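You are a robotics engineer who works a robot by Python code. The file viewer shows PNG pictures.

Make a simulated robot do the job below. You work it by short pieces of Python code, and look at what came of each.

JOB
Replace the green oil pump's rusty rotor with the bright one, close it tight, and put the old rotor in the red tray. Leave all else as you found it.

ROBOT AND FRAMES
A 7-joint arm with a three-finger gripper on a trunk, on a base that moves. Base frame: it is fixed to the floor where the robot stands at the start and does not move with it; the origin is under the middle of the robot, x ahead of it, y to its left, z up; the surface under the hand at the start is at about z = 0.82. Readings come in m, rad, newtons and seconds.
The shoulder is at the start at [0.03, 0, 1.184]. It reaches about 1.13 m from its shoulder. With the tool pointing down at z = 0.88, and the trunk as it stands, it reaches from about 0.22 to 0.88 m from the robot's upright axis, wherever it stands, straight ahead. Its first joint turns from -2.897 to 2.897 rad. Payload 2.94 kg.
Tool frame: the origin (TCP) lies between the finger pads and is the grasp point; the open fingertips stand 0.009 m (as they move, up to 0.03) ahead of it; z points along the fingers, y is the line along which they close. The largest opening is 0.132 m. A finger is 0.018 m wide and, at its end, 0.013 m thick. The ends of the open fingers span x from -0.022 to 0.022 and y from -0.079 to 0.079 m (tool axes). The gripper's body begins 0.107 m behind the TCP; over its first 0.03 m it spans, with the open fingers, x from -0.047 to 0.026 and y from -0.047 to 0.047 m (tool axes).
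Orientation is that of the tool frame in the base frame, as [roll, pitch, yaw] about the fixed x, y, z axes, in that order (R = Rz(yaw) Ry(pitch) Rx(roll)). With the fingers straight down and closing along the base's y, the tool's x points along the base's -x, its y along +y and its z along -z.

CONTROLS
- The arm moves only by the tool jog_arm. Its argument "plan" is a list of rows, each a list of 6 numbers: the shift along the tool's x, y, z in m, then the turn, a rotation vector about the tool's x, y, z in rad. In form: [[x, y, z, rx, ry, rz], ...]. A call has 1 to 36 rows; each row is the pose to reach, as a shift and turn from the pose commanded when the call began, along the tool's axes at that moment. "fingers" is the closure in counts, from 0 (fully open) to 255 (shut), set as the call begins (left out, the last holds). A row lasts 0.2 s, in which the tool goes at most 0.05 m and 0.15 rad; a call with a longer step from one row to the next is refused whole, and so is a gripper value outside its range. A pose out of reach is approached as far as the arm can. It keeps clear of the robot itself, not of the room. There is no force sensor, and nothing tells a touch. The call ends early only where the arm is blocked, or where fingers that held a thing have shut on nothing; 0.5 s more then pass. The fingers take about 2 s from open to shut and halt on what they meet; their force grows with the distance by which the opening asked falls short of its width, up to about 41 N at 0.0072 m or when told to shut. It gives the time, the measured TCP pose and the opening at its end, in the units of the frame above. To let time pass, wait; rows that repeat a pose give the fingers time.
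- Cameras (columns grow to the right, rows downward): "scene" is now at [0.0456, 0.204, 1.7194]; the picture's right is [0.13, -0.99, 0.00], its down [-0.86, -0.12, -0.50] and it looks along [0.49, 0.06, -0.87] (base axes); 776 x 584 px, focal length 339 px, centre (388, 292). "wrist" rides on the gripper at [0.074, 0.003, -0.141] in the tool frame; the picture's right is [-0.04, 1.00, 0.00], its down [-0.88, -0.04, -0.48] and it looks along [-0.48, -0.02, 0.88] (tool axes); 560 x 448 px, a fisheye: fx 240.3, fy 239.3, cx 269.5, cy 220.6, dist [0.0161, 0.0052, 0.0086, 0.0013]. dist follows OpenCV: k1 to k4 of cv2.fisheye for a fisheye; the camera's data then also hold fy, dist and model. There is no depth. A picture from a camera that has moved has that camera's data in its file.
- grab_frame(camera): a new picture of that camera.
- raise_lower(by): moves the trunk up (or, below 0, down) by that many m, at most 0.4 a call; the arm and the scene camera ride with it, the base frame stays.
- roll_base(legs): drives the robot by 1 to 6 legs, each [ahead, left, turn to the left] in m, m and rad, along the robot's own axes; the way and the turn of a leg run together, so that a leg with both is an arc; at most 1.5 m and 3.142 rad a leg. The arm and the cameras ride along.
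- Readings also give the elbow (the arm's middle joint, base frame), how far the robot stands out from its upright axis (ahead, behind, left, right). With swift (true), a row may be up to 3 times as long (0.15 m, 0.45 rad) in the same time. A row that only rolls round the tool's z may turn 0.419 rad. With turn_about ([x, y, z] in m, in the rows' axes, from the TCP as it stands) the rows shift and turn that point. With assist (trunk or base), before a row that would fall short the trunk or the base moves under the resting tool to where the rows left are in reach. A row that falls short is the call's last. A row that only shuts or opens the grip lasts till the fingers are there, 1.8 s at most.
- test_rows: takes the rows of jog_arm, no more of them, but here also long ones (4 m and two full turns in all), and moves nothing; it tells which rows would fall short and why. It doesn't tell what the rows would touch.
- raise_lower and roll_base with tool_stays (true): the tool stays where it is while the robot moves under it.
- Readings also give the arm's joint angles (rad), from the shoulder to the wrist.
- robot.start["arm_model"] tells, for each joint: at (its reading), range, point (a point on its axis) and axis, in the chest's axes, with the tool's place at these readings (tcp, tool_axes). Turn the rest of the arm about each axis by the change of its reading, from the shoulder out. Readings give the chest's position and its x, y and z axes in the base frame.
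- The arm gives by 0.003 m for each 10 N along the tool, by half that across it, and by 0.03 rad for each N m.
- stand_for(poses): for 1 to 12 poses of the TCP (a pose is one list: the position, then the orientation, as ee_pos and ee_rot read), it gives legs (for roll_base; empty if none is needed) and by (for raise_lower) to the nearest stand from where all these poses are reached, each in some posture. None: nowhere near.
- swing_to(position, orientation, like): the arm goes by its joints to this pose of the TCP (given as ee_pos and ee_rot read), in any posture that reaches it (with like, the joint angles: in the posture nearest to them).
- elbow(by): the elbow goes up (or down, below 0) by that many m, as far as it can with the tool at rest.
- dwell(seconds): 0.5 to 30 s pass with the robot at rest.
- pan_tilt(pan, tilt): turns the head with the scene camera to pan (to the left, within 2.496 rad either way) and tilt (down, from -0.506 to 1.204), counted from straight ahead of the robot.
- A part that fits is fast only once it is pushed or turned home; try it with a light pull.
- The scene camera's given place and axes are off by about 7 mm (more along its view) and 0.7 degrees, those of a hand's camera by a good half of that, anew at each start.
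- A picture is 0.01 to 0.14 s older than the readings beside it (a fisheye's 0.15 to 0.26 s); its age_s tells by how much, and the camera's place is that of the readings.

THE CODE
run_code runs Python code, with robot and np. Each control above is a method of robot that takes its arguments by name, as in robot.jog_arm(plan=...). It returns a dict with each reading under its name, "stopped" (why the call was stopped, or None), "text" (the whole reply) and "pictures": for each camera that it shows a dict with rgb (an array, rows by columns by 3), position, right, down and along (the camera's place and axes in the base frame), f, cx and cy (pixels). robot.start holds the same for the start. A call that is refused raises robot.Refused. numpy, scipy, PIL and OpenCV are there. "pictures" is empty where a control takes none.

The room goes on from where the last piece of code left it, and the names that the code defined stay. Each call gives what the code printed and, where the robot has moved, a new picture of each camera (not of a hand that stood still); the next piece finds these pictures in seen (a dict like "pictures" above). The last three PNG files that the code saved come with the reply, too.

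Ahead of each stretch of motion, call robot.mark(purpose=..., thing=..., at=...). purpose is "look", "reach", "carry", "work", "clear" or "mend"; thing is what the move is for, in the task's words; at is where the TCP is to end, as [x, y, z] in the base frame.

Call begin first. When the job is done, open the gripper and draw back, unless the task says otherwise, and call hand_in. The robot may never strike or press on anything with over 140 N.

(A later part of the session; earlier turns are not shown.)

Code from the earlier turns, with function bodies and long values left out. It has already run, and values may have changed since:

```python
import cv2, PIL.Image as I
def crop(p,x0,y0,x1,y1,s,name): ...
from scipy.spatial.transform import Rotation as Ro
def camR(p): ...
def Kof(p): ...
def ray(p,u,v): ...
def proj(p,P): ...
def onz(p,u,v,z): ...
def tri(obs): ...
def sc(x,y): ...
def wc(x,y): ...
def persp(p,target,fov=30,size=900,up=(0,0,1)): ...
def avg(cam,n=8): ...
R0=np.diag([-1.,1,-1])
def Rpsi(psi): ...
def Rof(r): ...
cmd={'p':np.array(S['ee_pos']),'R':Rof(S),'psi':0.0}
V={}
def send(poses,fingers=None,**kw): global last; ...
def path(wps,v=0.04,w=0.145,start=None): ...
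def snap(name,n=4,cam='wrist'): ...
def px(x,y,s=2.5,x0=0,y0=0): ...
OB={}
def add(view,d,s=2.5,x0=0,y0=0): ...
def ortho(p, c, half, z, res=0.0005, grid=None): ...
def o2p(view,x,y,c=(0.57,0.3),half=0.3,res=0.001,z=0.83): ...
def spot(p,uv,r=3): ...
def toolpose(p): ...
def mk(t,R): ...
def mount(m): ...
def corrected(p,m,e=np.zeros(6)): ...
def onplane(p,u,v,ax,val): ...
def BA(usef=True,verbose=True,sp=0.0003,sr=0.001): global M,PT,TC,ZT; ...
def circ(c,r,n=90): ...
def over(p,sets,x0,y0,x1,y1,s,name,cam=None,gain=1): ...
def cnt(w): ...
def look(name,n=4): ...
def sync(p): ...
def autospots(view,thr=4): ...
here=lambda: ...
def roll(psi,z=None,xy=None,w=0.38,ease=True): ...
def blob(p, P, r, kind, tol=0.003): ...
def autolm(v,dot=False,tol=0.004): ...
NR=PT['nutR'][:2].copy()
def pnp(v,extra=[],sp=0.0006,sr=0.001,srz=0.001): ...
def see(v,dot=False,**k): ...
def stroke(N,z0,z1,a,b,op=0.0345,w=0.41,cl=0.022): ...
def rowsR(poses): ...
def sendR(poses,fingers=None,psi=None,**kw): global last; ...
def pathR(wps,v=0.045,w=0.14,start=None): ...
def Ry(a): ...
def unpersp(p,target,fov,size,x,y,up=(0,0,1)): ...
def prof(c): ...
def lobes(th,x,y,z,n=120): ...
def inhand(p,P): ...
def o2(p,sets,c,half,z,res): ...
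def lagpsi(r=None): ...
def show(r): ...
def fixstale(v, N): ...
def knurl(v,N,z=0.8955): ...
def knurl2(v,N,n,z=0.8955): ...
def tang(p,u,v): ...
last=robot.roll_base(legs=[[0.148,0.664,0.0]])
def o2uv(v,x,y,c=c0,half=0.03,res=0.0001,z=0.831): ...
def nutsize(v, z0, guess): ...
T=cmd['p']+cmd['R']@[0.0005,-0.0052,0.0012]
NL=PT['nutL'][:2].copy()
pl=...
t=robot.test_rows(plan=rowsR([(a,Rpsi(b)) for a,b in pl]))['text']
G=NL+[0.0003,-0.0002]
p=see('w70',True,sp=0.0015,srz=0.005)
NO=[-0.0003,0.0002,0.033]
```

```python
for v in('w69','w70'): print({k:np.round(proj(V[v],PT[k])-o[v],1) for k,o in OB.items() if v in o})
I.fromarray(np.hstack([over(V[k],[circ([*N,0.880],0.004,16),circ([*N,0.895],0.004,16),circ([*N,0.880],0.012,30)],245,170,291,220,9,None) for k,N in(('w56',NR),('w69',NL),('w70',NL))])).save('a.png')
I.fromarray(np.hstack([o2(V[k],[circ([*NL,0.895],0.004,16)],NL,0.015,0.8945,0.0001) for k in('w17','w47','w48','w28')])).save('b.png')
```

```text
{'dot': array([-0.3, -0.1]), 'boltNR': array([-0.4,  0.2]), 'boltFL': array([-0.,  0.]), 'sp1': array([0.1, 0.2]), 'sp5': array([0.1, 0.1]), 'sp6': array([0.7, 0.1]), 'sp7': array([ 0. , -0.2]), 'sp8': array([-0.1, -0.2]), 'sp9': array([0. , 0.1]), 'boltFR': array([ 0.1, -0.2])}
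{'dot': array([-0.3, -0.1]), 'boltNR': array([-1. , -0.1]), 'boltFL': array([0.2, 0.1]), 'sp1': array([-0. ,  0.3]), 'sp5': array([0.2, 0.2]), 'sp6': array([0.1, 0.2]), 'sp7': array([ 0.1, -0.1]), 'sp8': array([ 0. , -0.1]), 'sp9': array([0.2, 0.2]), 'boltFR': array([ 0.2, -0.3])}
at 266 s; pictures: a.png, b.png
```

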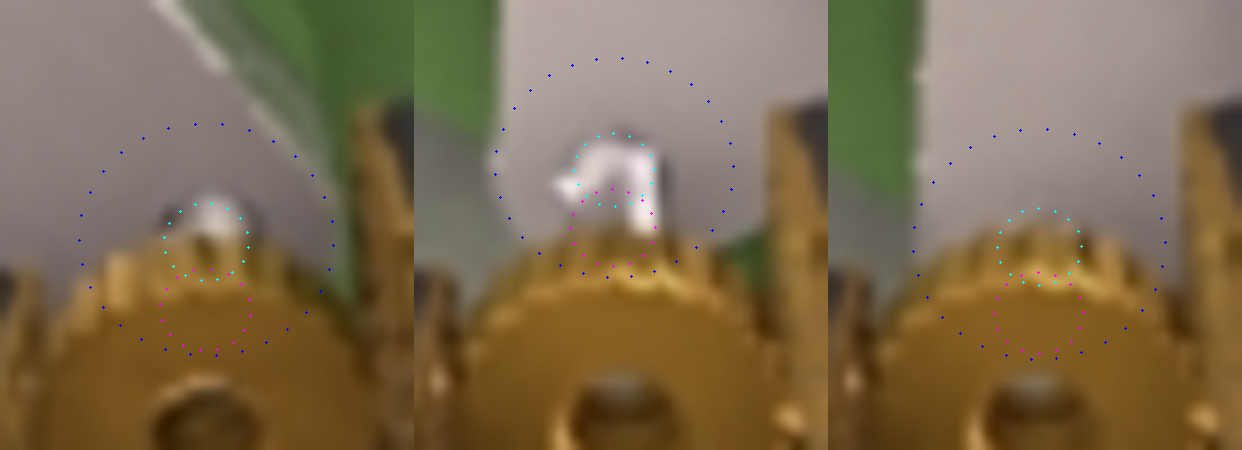

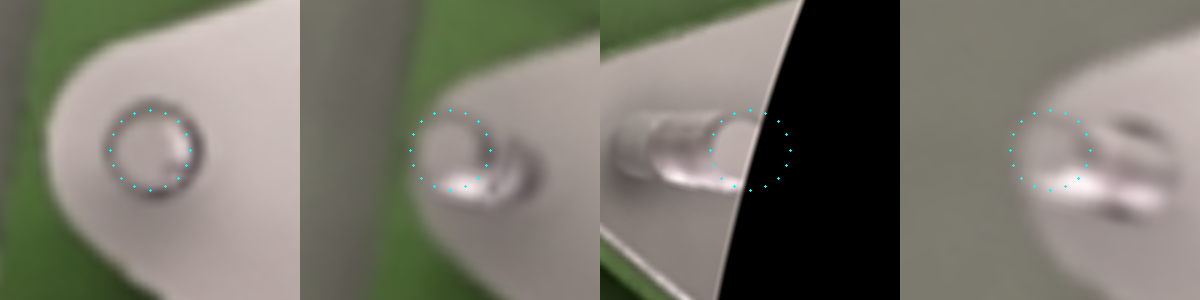

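```python
G=G+[-0.0004,0.0005]
send(path([((*G,0.931),-2.0),((*G,0.9225),-2.0,0.0029)]))
p=see('w71',True,sp=0.0015,srz=0.005)
print((last['ee_pos'][2]+toolpose(p)[0][2])/2)
I.fromarray(np.hstack([over(V[k],[circ([0,0,0.017],0.0137),[0,0,0.017]],230,175,305,250,8,None,cam=TC,gain=1.2) for k in('w70','w71')])).save('b.png')
```

```text
t 267.2 pos [0.5364, 0.3128, 0.9252] cmd [0.5356 0.3123 0.9225] psi -1.995/-2.000 z-axis [ 0.0005  0.0002 -1.    ] grip 0.0265 q [0.768, 0.182, 0.677, 1.719, 0.002, 0.56, -2.77] stopped None
w71 tcp [0.5366 0.312  0.9251] err [ 0.001  -0.0004  0.0026] z [ 0.0016  0.0004 -1.    ] dpsi 0.0034
w71 ['boltFL', 'boltFR', 'dot'] w71 spots 6
 pnp 9 e [-0.0004  0.0002 -0.0002 -0.0004  0.0006  0.0011] res 0.64 tcp [0.5362 0.3122 0.9249] z [ 0.001  0.    -1.   ]
0.9251423294057628
at 267 s; pictures: scene, wrist, b.png
```

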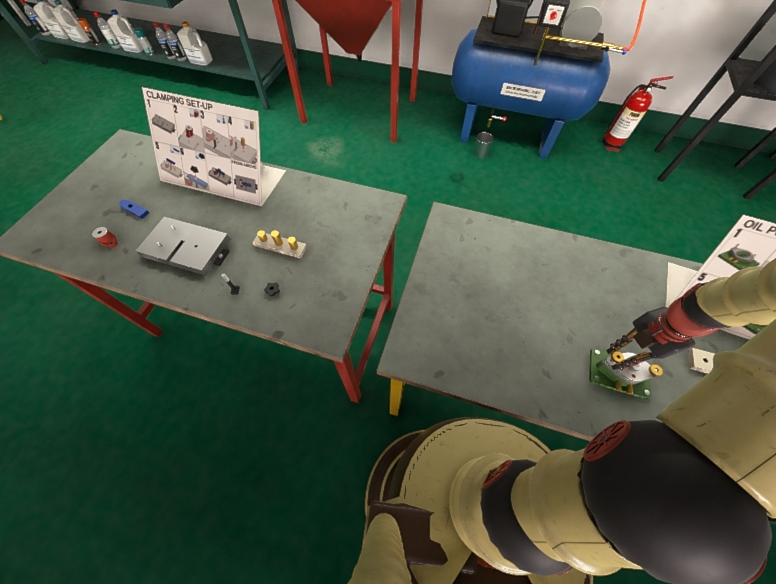

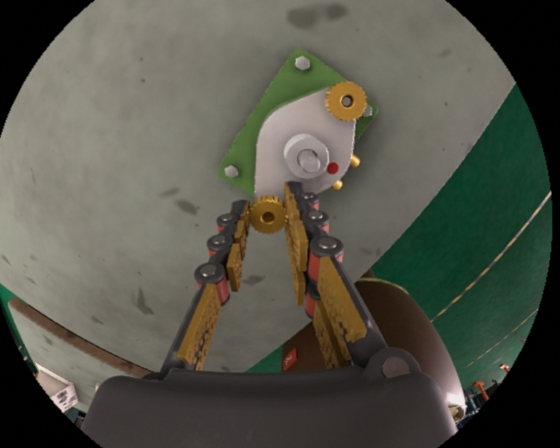

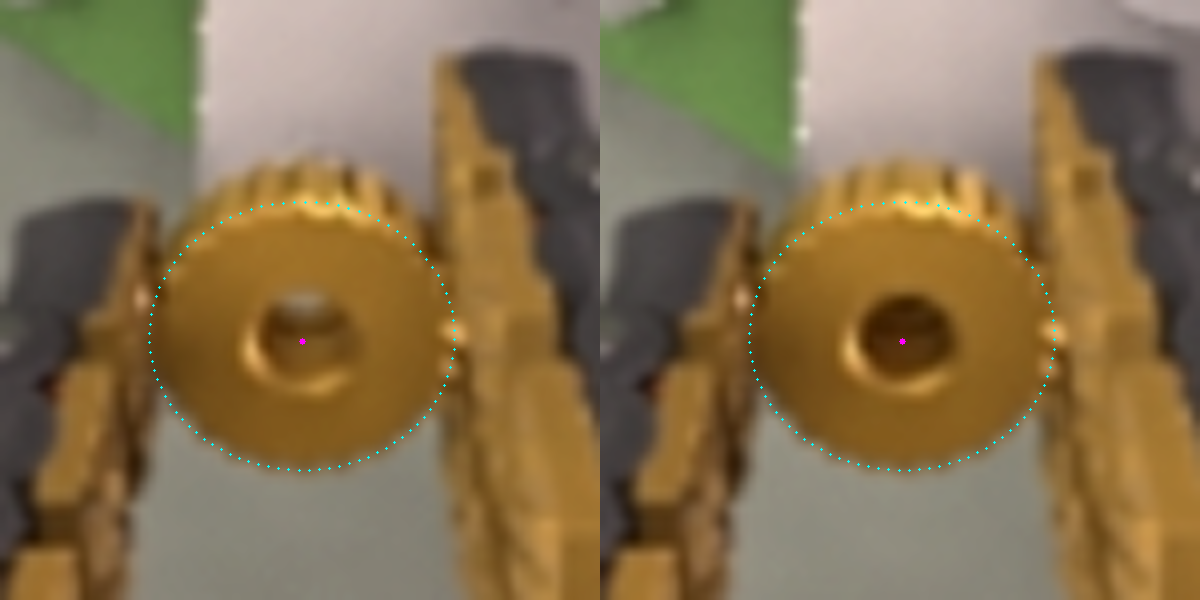

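```python
send(path([((*G,0.9175),-2.0,0.0026)]))
p=see('w72',True,sp=0.0015,srz=0.005)
print((last['ee_pos'][2]+toolpose(p)[0][2])/2)
I.fromarray(np.hstack([over(V[k],[circ([0,0,0.017],0.0137),[0,0,0.017]],230,175,305,250,8,None,cam=TC,gain=1.2) for k in('w71','w72')])).save('b.png')
```

```text
t 267.9 pos [0.5358, 0.3135, 0.9179] cmd [0.5356 0.3123 0.9175] psi -1.995/-2.000 z-axis [-0.0019  0.0003 -1.    ] grip 0.0265 q [0.766, 0.19, 0.684, 1.716, 0.0, 0.548, -2.768] stopped None
w72 tcp [0.536  0.3136 0.9173] err [ 0.0004  0.0013 -0.0002] z [-0.001  -0.0005 -1.    ] dpsi 0.0016
w72 ['boltFL', 'boltFR', 'dot'] w72 spots 4
 pnp 7 e [-0.0001 -0.0014  0.0037  0.      0.0002 -0.0002] res 0.41 tcp [0.5359 0.3122 0.921 ] z [-0.0012 -0.0005 -1.    ]
0.9175974493381065
at 268 s; pictures: scene, wrist, b.png
```

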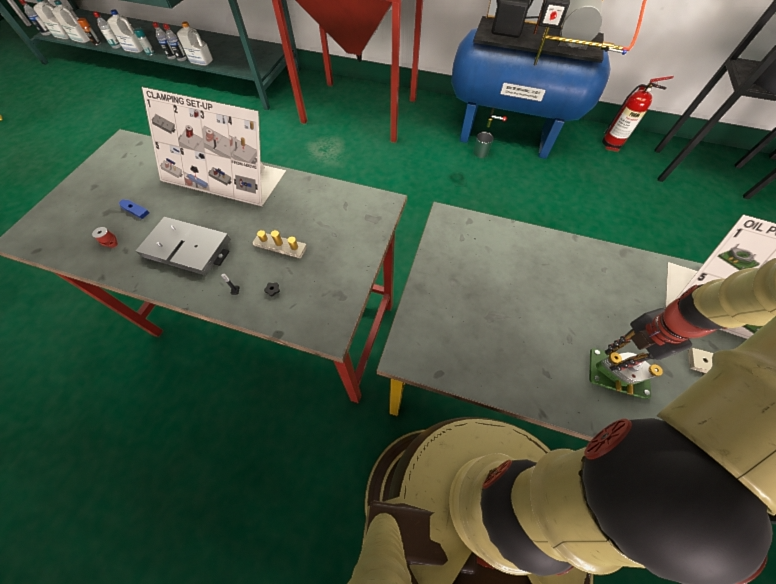

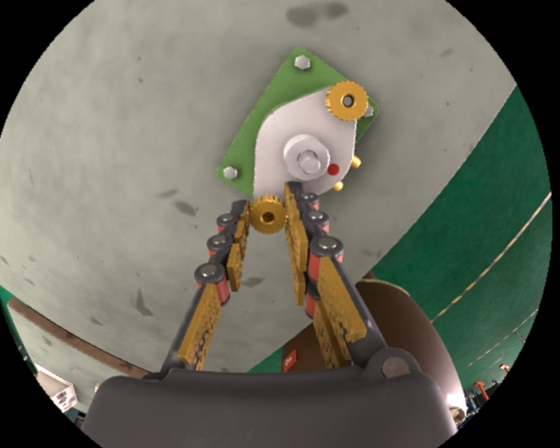

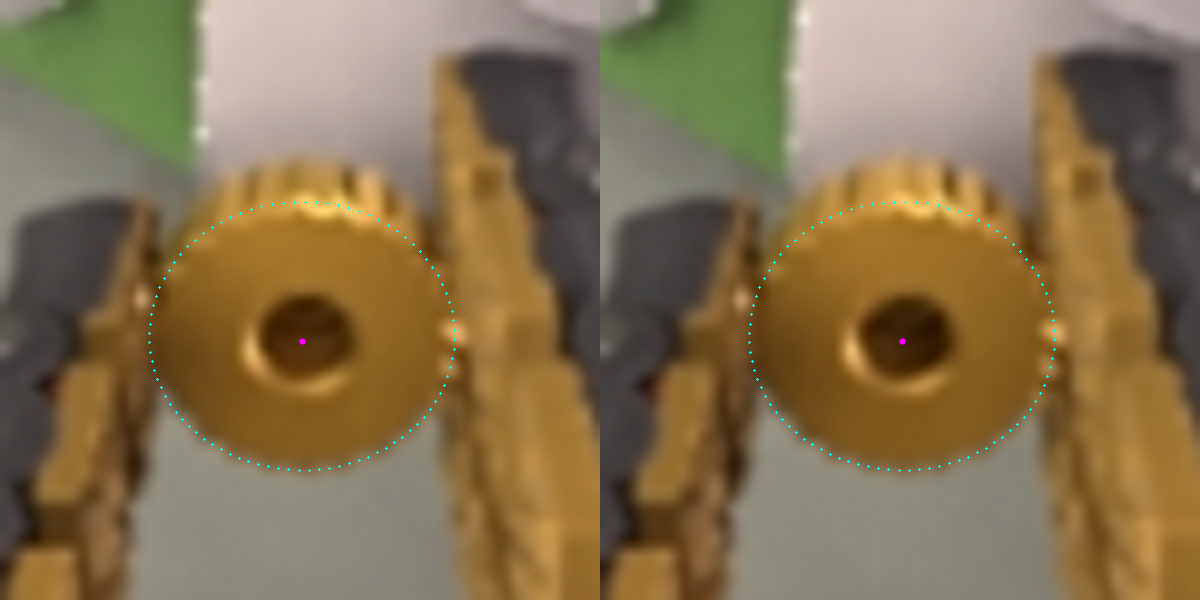

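```python
robot.mark(purpose='work',thing="screw on the pump's left thumb nut",at=[*NL,0.915])
G=NL+[-0.0001,0.0001]
send([(np.array([*G,0.915]),-2.0)]+path([((*G,0.9142),2.33)],w=0.4,start=(np.array([*G,0.915]),-2.0)))
stroke(G,0.9165,0.914,-2.02,2.33)
send(path([((*G,0.9195),2.33,0.003)]))
p=look('w73')
I.fromarray(np.hstack([over(V[k],[[0,0,0.017]],230,175,305,250,6,None,cam=TC,gain=1.2) for k in('w4','w7','w73')])).save('b.png')
```

```text
t 270.8 pos [0.5357, 0.3123, 0.9172] cmd [0.5356 0.3121 0.9142] psi 2.336/2.330 z-axis [-0.0047  0.0017 -1.    ] grip 0.0265 q [0.764, 0.195, 0.684, 1.71, -0.005, 0.552, 1.567] stopped None
t 271.7 pos [0.5365, 0.3122, 0.9184] cmd [0.5356 0.3121 0.9165] psi 2.334/2.330 z-axis [-0.0002 -0.004  -1.    ] grip 0.0349 q [0.764, 0.188, 0.684, 1.717, -0.005, 0.545, 1.566] stopped None
t 274.4 pos [0.5363, 0.3118, 0.918] cmd [0.5356 0.3121 0.9165] psi -2.021/-2.020 z-axis [-0.0028 -0.0047 -1.    ] grip 0.0349 q [0.766, 0.192, 0.682, 1.716, -0.005, 0.548, -2.789] stopped None
t 275.9 pos [0.5364, 0.3119, 0.9182] cmd [0.5356 0.3121 0.9165] psi -2.019/-2.020 z-axis [-0.0037 -0.0029 -1.    ] grip 0.0269 q [0.766, 0.194, 0.681, 1.716, -0.003, 0.55, -2.789] stopped None
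t 278.5 pos [0.536, 0.3121, 0.9171] cmd [0.5356 0.3121 0.914 ] psi 2.333/2.330 z-axis [-0.0012  0.0025 -1.    ] grip 0.0264 q [0.766, 0.195, 0.684, 1.71, 0.002, 0.55, 1.559] stopped None
t 279.1 pos [0.536, 0.3121, 0.9171] cmd [0.5356 0.3121 0.9195] psi 2.332/2.330 z-axis [-0.0012  0.0025 -1.    ] grip 0.0264 q [0.766, 0.19, 0.684, 1.716, 0.002, 0.548, 1.559] stopped None
w73 tcp [0.5352 0.3122 0.9164] err [-0.0004  0.0001 -0.0031] z [-0.0021  0.0003 -1.    ] dpsi -0.0001
at 279 s; pictures: scene, wrist, b.png
```

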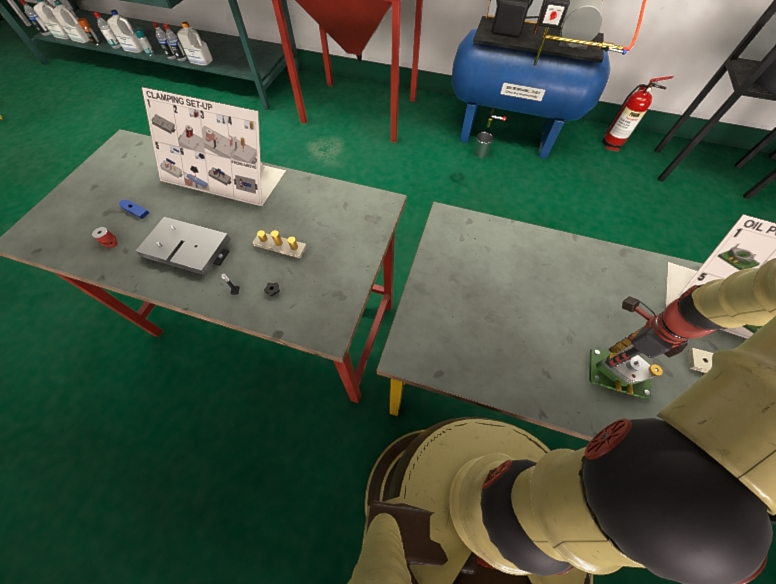

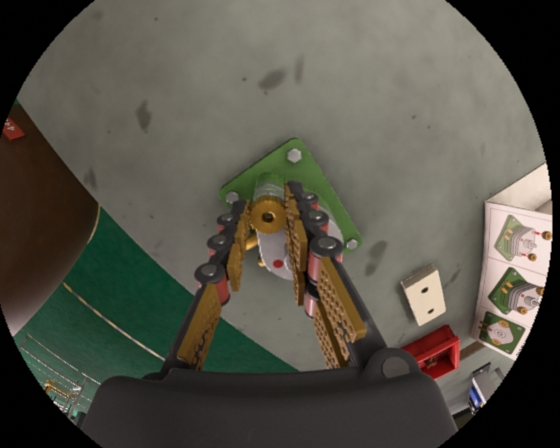

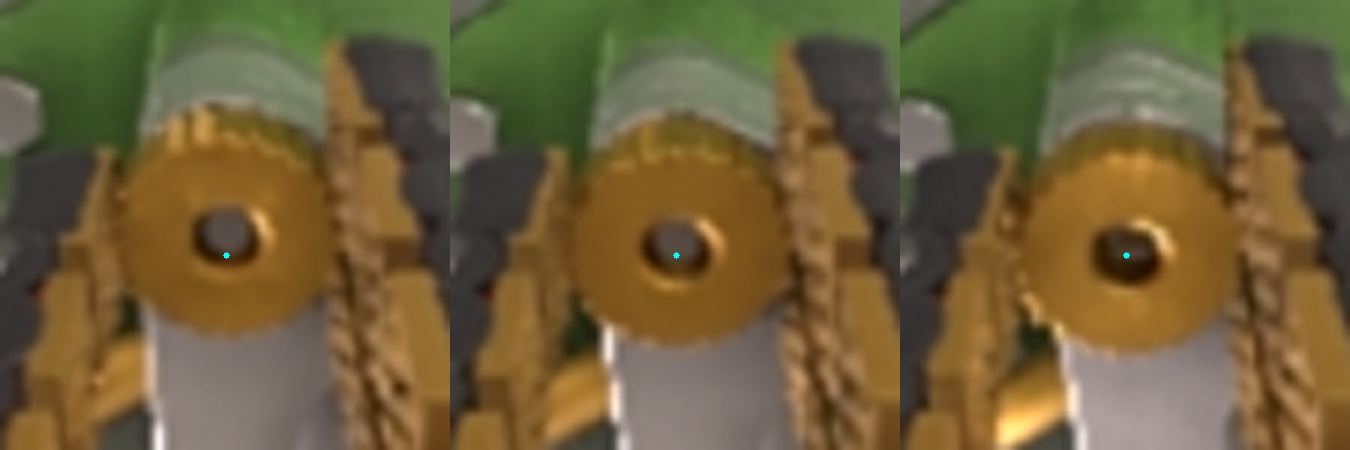

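```python
QUIET=True
for i in range(2,6):
    z=0.915-0.0006*(i-2)
    stroke(G,z,z-0.0013,-2.02,2.33,cl=0.022 if i<5 else 0.0185,w=0.41 if i<5 else 0.32)
    p=look('w74_%d'%i,3);print(i+1,'lag %.4f'%lagpsi(),last['ee_pos'],last['grip_width'])
    if lagpsi()<-0.007 or last['stopped']: break
QUIET=False
I.fromarray(np.hstack([over(V[k],[],245,185,291,240,6,None,gain=1.2) for k in ['w4']+[k for k in V if k.startswith('w74')]])).save('b.png')
```

```text
w74_2 tcp [0.535  0.3131 0.915 ] err [-0.0006  0.001   0.0013] z [-0.0054  0.0008 -1.    ] dpsi -0.0005
3 lag 0.0006 [0.5367, 0.3129, 0.9168] 0.0264
w74_3 tcp [0.5359 0.3125 0.9145] err [0.0003 0.0004 0.0014] z [-0.0061 -0.0003 -1.    ] dpsi 0.0021
4 lag 0.0036 [0.5364, 0.313, 0.9147] 0.0264
w74_4 tcp [0.5362 0.3121 0.9144] err [ 0.0006 -0.      0.0019] z [ 0.0026  0.0028 -1.    ] dpsi 0.0042
5 lag 0.0046 [0.5367, 0.3131, 0.9125] 0.0269
w74_5 tcp [0.5347 0.3118 0.9133] err [-0.0009 -0.0004  0.0014] z [-0.0005  0.0014 -1.    ] dpsi -0.0077
6 lag -0.0044 [0.5345, 0.3118, 0.914] 0.0265
at 311 s; pictures: scene, wrist, b.png
```

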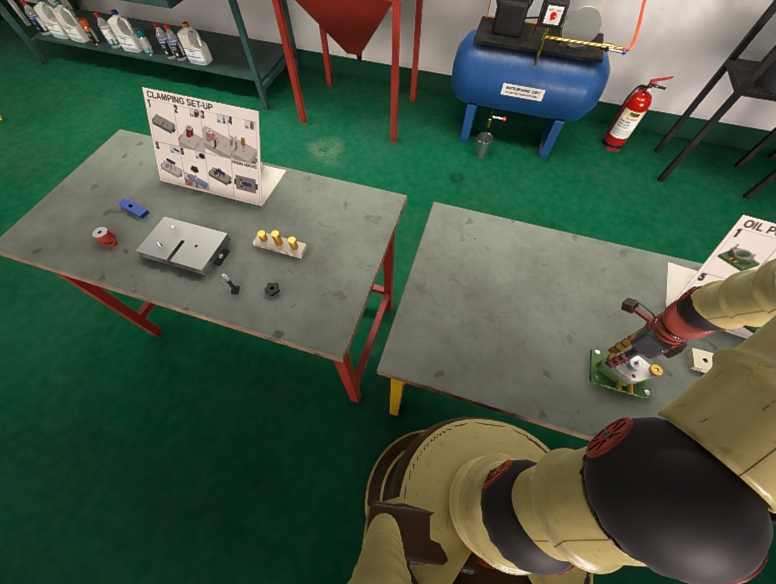

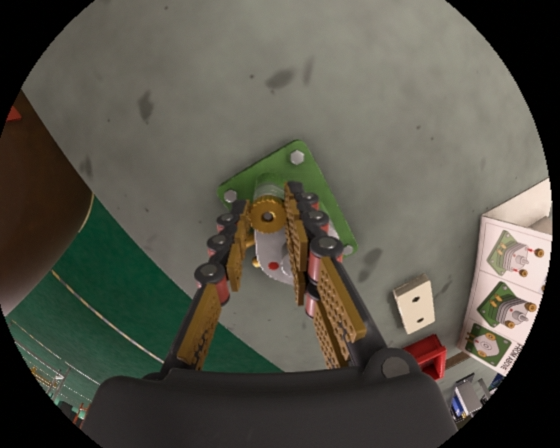

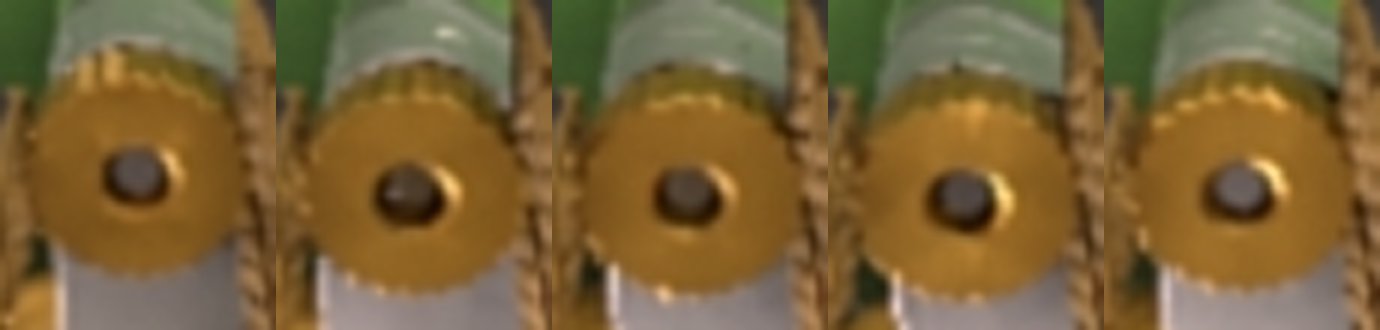

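```python
robot.mark(purpose='work',thing="tighten the pump's left thumb nut",at=[*NL,0.914])
QUIET=True
send([(np.array([*G,0.9132]),cmd['psi'])],fingers=cnt(0.0345))
send(roll(0.9,0.9132,G,w=0.41,ease=False))
send(here(),fingers=cnt(0.018));look('w75_0');print(lagpsi(),last['grip_width'])
for i,a in enumerate((1.58,1.99,2.13)):
    send(path([((*G,0.9128),a)],w=0.151));look('w75_%d'%(i+1));print(a,'lag %.4f'%lagpsi(),last['ee_pos'],last['grip_width'])
    if lagpsi()<-0.025 or last['stopped']: break
QUIET=False
ks=[k for k in V if k.startswith('w75')]
for v in ks:
    if fixstale(v,NL) is not None:
        Q=R0.T@V[v]['R'];print('>>',v,'psi',np.arctan2(Q[1,0],Q[0,0]).round(3),knurl2(v,NL,23),knurl(v,NL))
I.fromarray(np.clip(1.3*np.hstack([ortho(V[k],NL,0.017,0.8955,0.0001) for k in ks]),0,255).astype(np.uint8)).save('a.png')
```

```text
w75_0 tcp [0.5358 0.3114 0.9135] err [ 0.0002 -0.0007  0.0003] z [-0.0021  0.     -1.    ] dpsi 0.0044
0.004592653589793549 0.0267
w75_1 tcp [0.5367 0.3123 0.9139] err [0.0011 0.0002 0.0011] z [-0.004  -0.0033 -1.    ] dpsi -0.0110
1.58 lag -0.0094 [0.5359, 0.3124, 0.9142] 0.0263
w75_2 tcp [0.5358 0.3122 0.9142] err [0.0002 0.0001 0.0014] z [-0.0024  0.004  -1.    ] dpsi -0.0085
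1.99 lag -0.0054 [0.5359, 0.3128, 0.9142] 0.0263
w75_3 tcp [0.536  0.3131 0.9143] err [0.0004 0.001  0.0015] z [-0.0062  0.0011 -1.    ] dpsi -0.0081
2.13 lag -0.0074 [0.5356, 0.3132, 0.9153] 0.0263
w75_0 ['boltNL', 'boltNR'] w75_0 spots 5
 pnp 7 e [ 0.0007  0.0004  0.0013  0.0003 -0.0002  0.0006] res 0.45 tcp [0.5365 0.3118 0.9148] z [-0.0019  0.0004 -1.    ]
>> w75_0 psi 0.904 (13.0, 27.0, -0.2, 0.6) (np.int64(24), array([14.4,  0.1], dtype=float32), -89, -66)
w75_1 ['boltNL', 'boltFL'] w75_1 spots 6
 pnp 8 e [-0.0006  0.0006  0.0003  0.0003 -0.0002  0.082 ] res 0.37 tcp [0.536  0.313  0.9141] z [-0.0035 -0.0033 -1.    ]
>> w75_1 psi 1.487 (9.6, -23.0, 0.0, 0.4) (np.int64(23), array([13. ,  0.5], dtype=float32), -18, 50)
w75_2 ['boltNL', 'boltFL'] w75_2 spots 2
 pnp 4 e [ 0.0005  0.0006 -0.0003  0.0001 -0.      0.0772] res 0.22 tcp [0.5363 0.3127 0.914 ] z [-0.0027  0.0039 -1.    ]
>> w75_2 psi 1.904 (9.3, -49.0, 0.4, -0.4) (np.int64(21), array([14.1,  0.1], dtype=float32), -94, -95)
w75_3 ['boltNL', 'boltFL'] w75_3 spots 6
 pnp 8 e [ 0.0004 -0.0004  0.     -0.0004 -0.0005  0.0774] res 0.25 tcp [0.5363 0.3127 0.9143] z [-0.0057  0.0002 -1.    ]
>> w75_3 psi 2.045 (5.9, -99.0, 0.0, -0.2) (np.int64(21), array([11.3,  1.7], dtype=float32), -129, -124)
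at 317 s; pictures: scene, wrist, a.png
```

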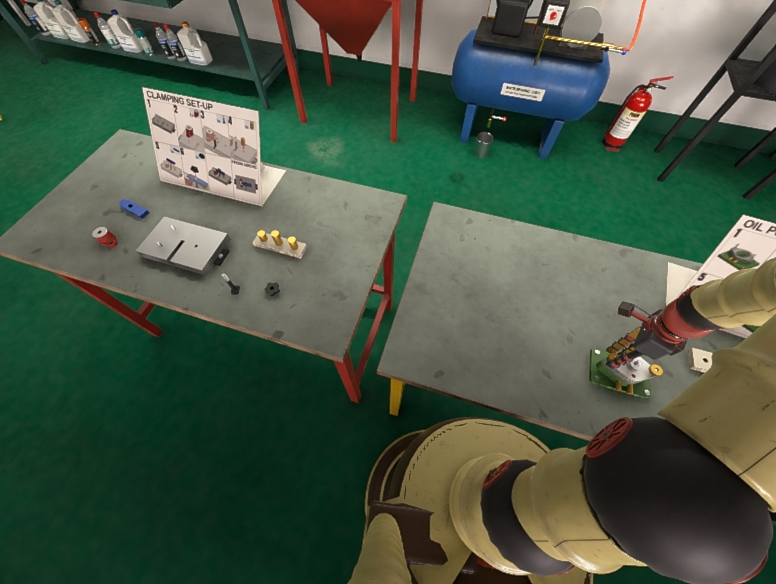

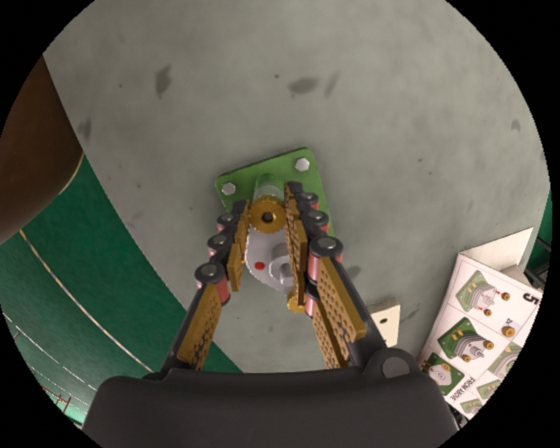

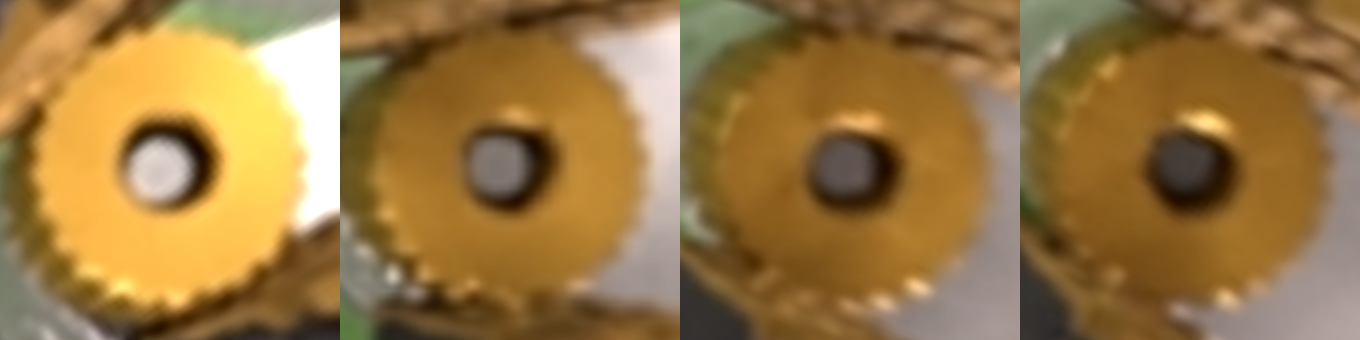

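```python
robot.mark(purpose='clear',thing="the closed pump",at=[0.52,0.37,1.04])
send([(np.array([*G,0.9135]),cmd['psi'])],fingers=cnt(0.036))
p=see('w76',True,sp=0.001,srz=0.01)
send(path([((*G,0.958),2.13)],v=0.046))
send(path([((0.53,0.33,1.0),1.86),((0.52,0.37,1.04),1.42),((0.52,0.371,1.041),1.41)],v=0.045,w=0.149),fingers=0)
p=see('w77',True,sp=0.001,srz=0.01);s=snap('s77',4,'scene')
crop(p,170,160,370,380,5,'a.png');crop(s,570,300,776,430,6,'b.png')
I.fromarray(np.hstack([over(V[k],[circ([*NL,0.8955],0.0137)],225,170,315,280,7,None,gain=1.2) for k in('w3','w76')])).save('c.png')
```

```text
t 317.9 pos [0.5359, 0.3132, 0.9154] cmd [0.5356 0.3121 0.9135] psi 2.131/2.130 z-axis [-0.     -0.0012 -1.    ] grip 0.0362 q [0.768, 0.195, 0.686, 1.714, 0.003, 0.541, 1.353] stopped None
w76 tcp [0.5369 0.3118 0.915 ] err [ 0.0013 -0.0003  0.0015] z [ 0.003 -0.002 -1.   ] dpsi -0.0023
w76 ['boltNL', 'boltFL', 'dot'] w76 spots 6
 pnp 9 e [ 0.0003 -0.0004 -0.0005 -0.      0.0002 -0.0005] res 0.13 tcp [0.5372 0.3114 0.9145] z [ 0.0028 -0.002  -1.    ]
t 318.7 pos [0.5381, 0.312, 0.9583] cmd [0.5356 0.3121 0.958 ] psi 2.129/2.130 z-axis [ 0.0008 -0.0017 -1.    ] grip 0.0362 q [0.768, 0.134, 0.644, 1.733, 0.003, 0.625, 1.353] stopped None
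t 320.3 pos [0.5228, 0.3714, 1.0424] cmd [0.52  0.371 1.041] psi 1.416/1.410 z-axis [ 0.001  -0.0029 -1.    ] grip 0.1318 q [0.695, -0.073, 0.586, 1.876, 0.0, 0.747, 0.714] stopped None
w77 tcp [0.5218 0.3717 1.0416] err [0.0018 0.0007 0.0006] z [-0.0007 -0.0039 -1.    ] dpsi 0.0063
w77 ['boltNL', 'boltFL', 'boltNR', 'dot'] w77 spots 5
 pnp 9 e [ 0.0005  0.0001  0.0019 -0.0003 -0.0001  0.0053] res 0.64 tcp [0.5223 0.3718 1.0435] z [-0.0006 -0.0042 -1.    ]
at 320 s; pictures: scene, wrist, a.png, b.png, c.png
```

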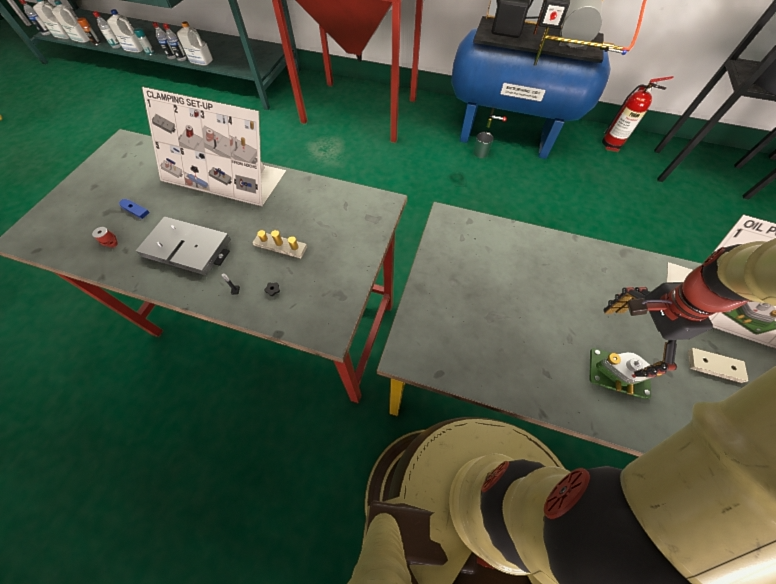

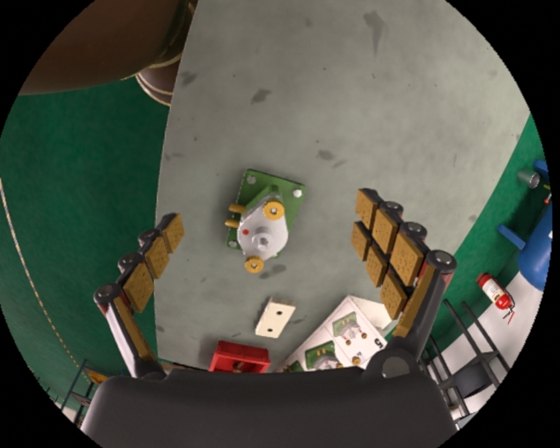

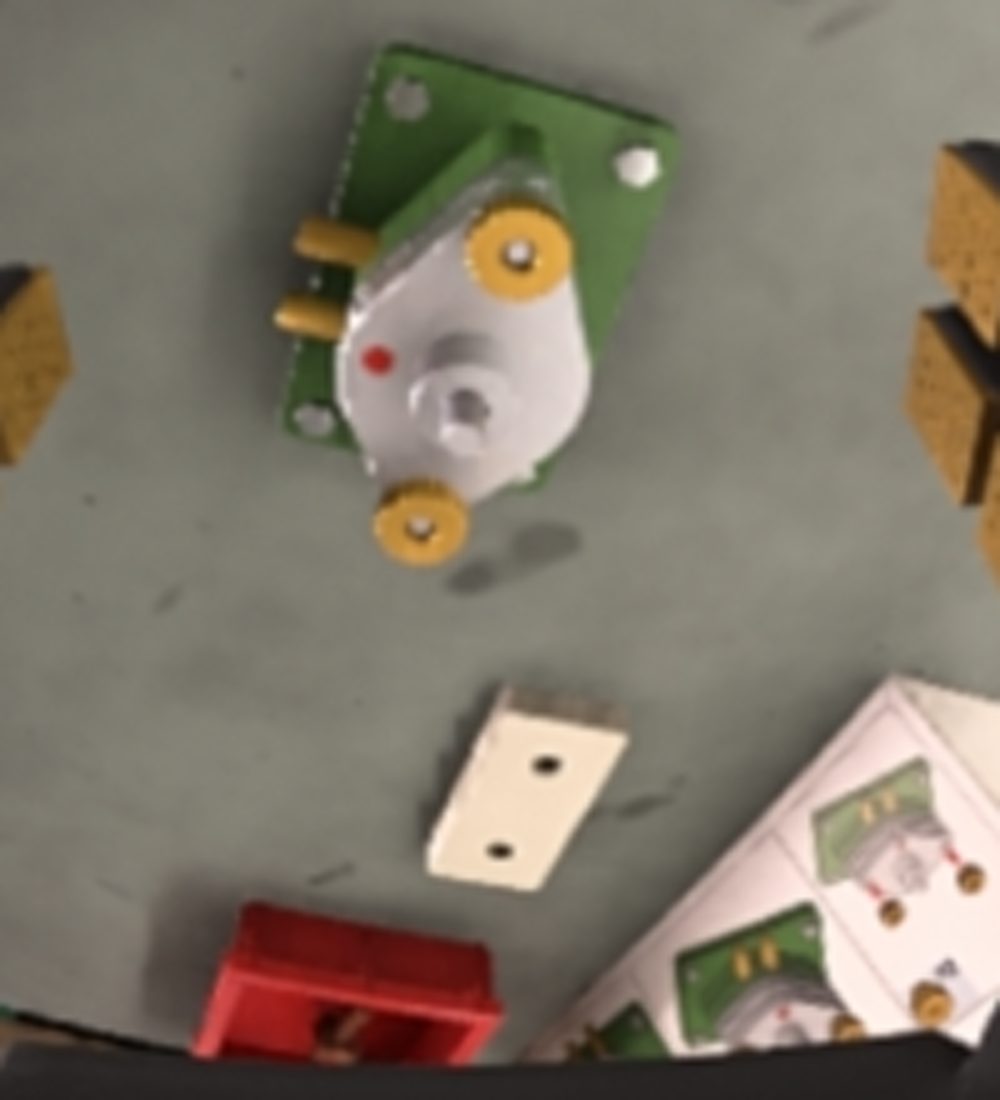

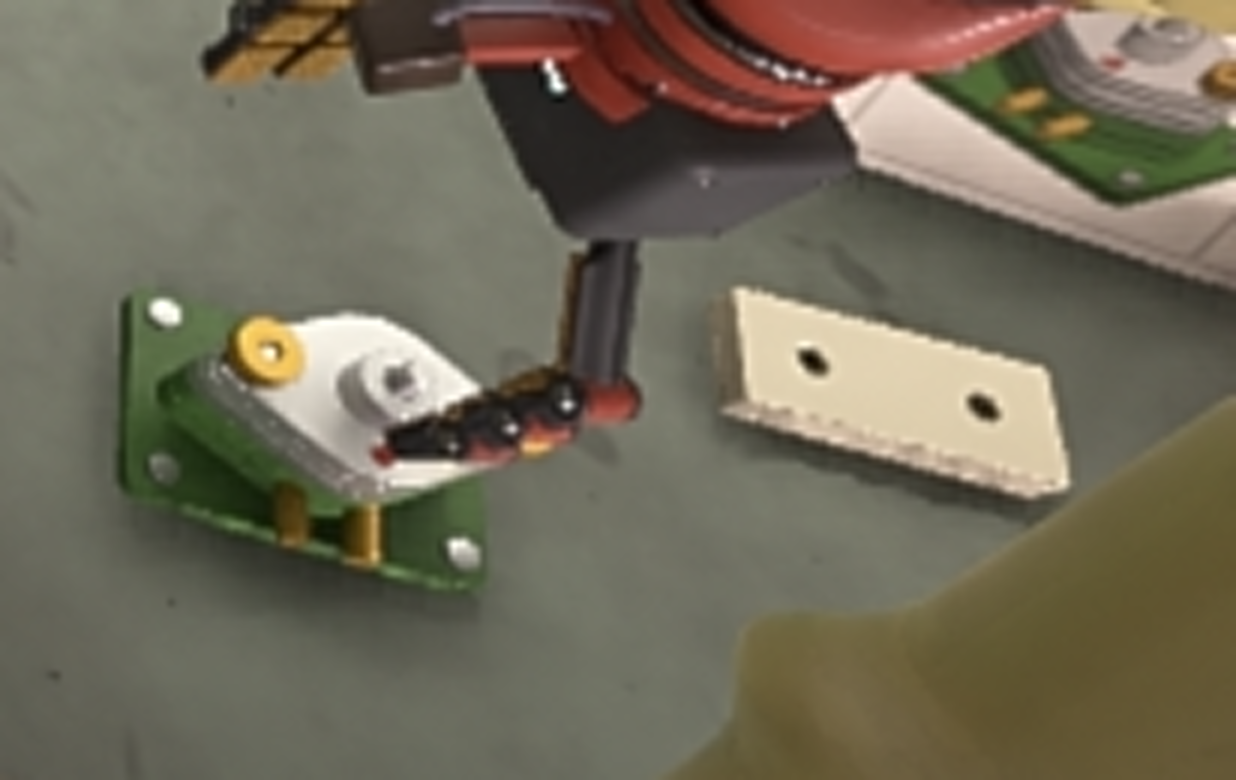

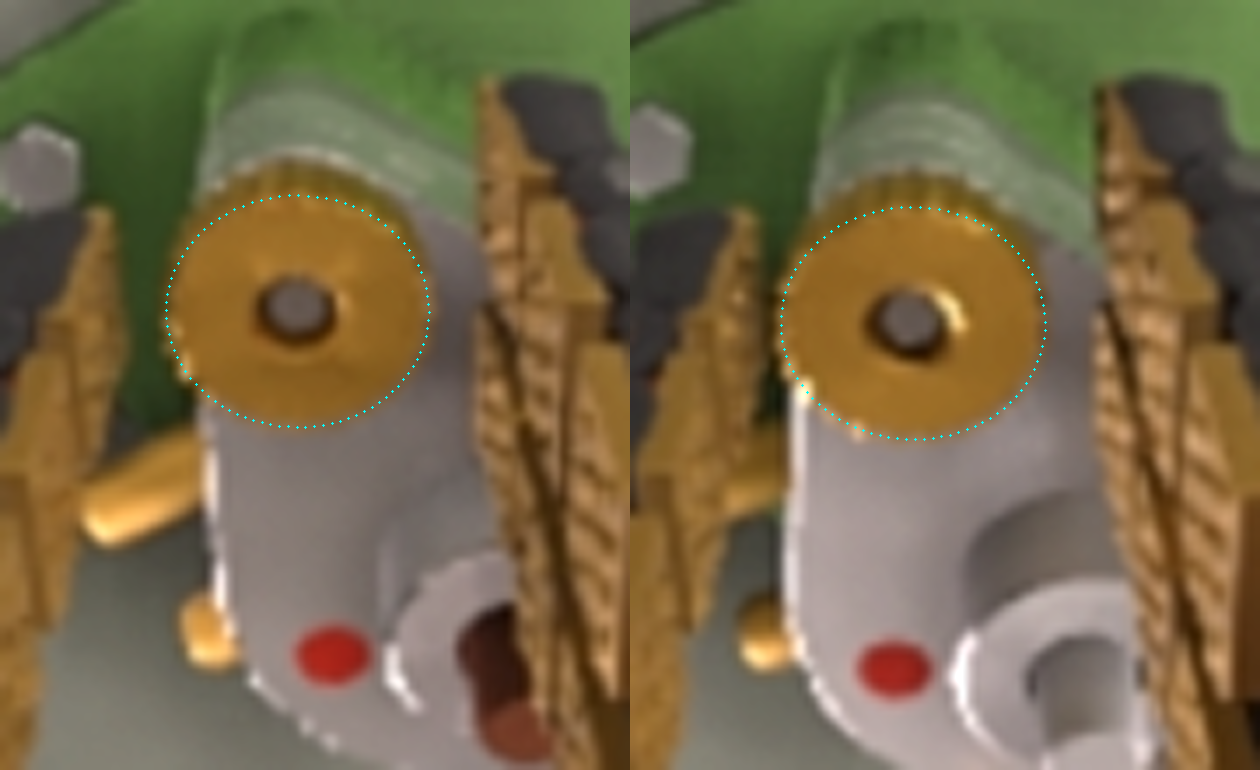

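Request:
hand_in()

```text
Handed in.
```

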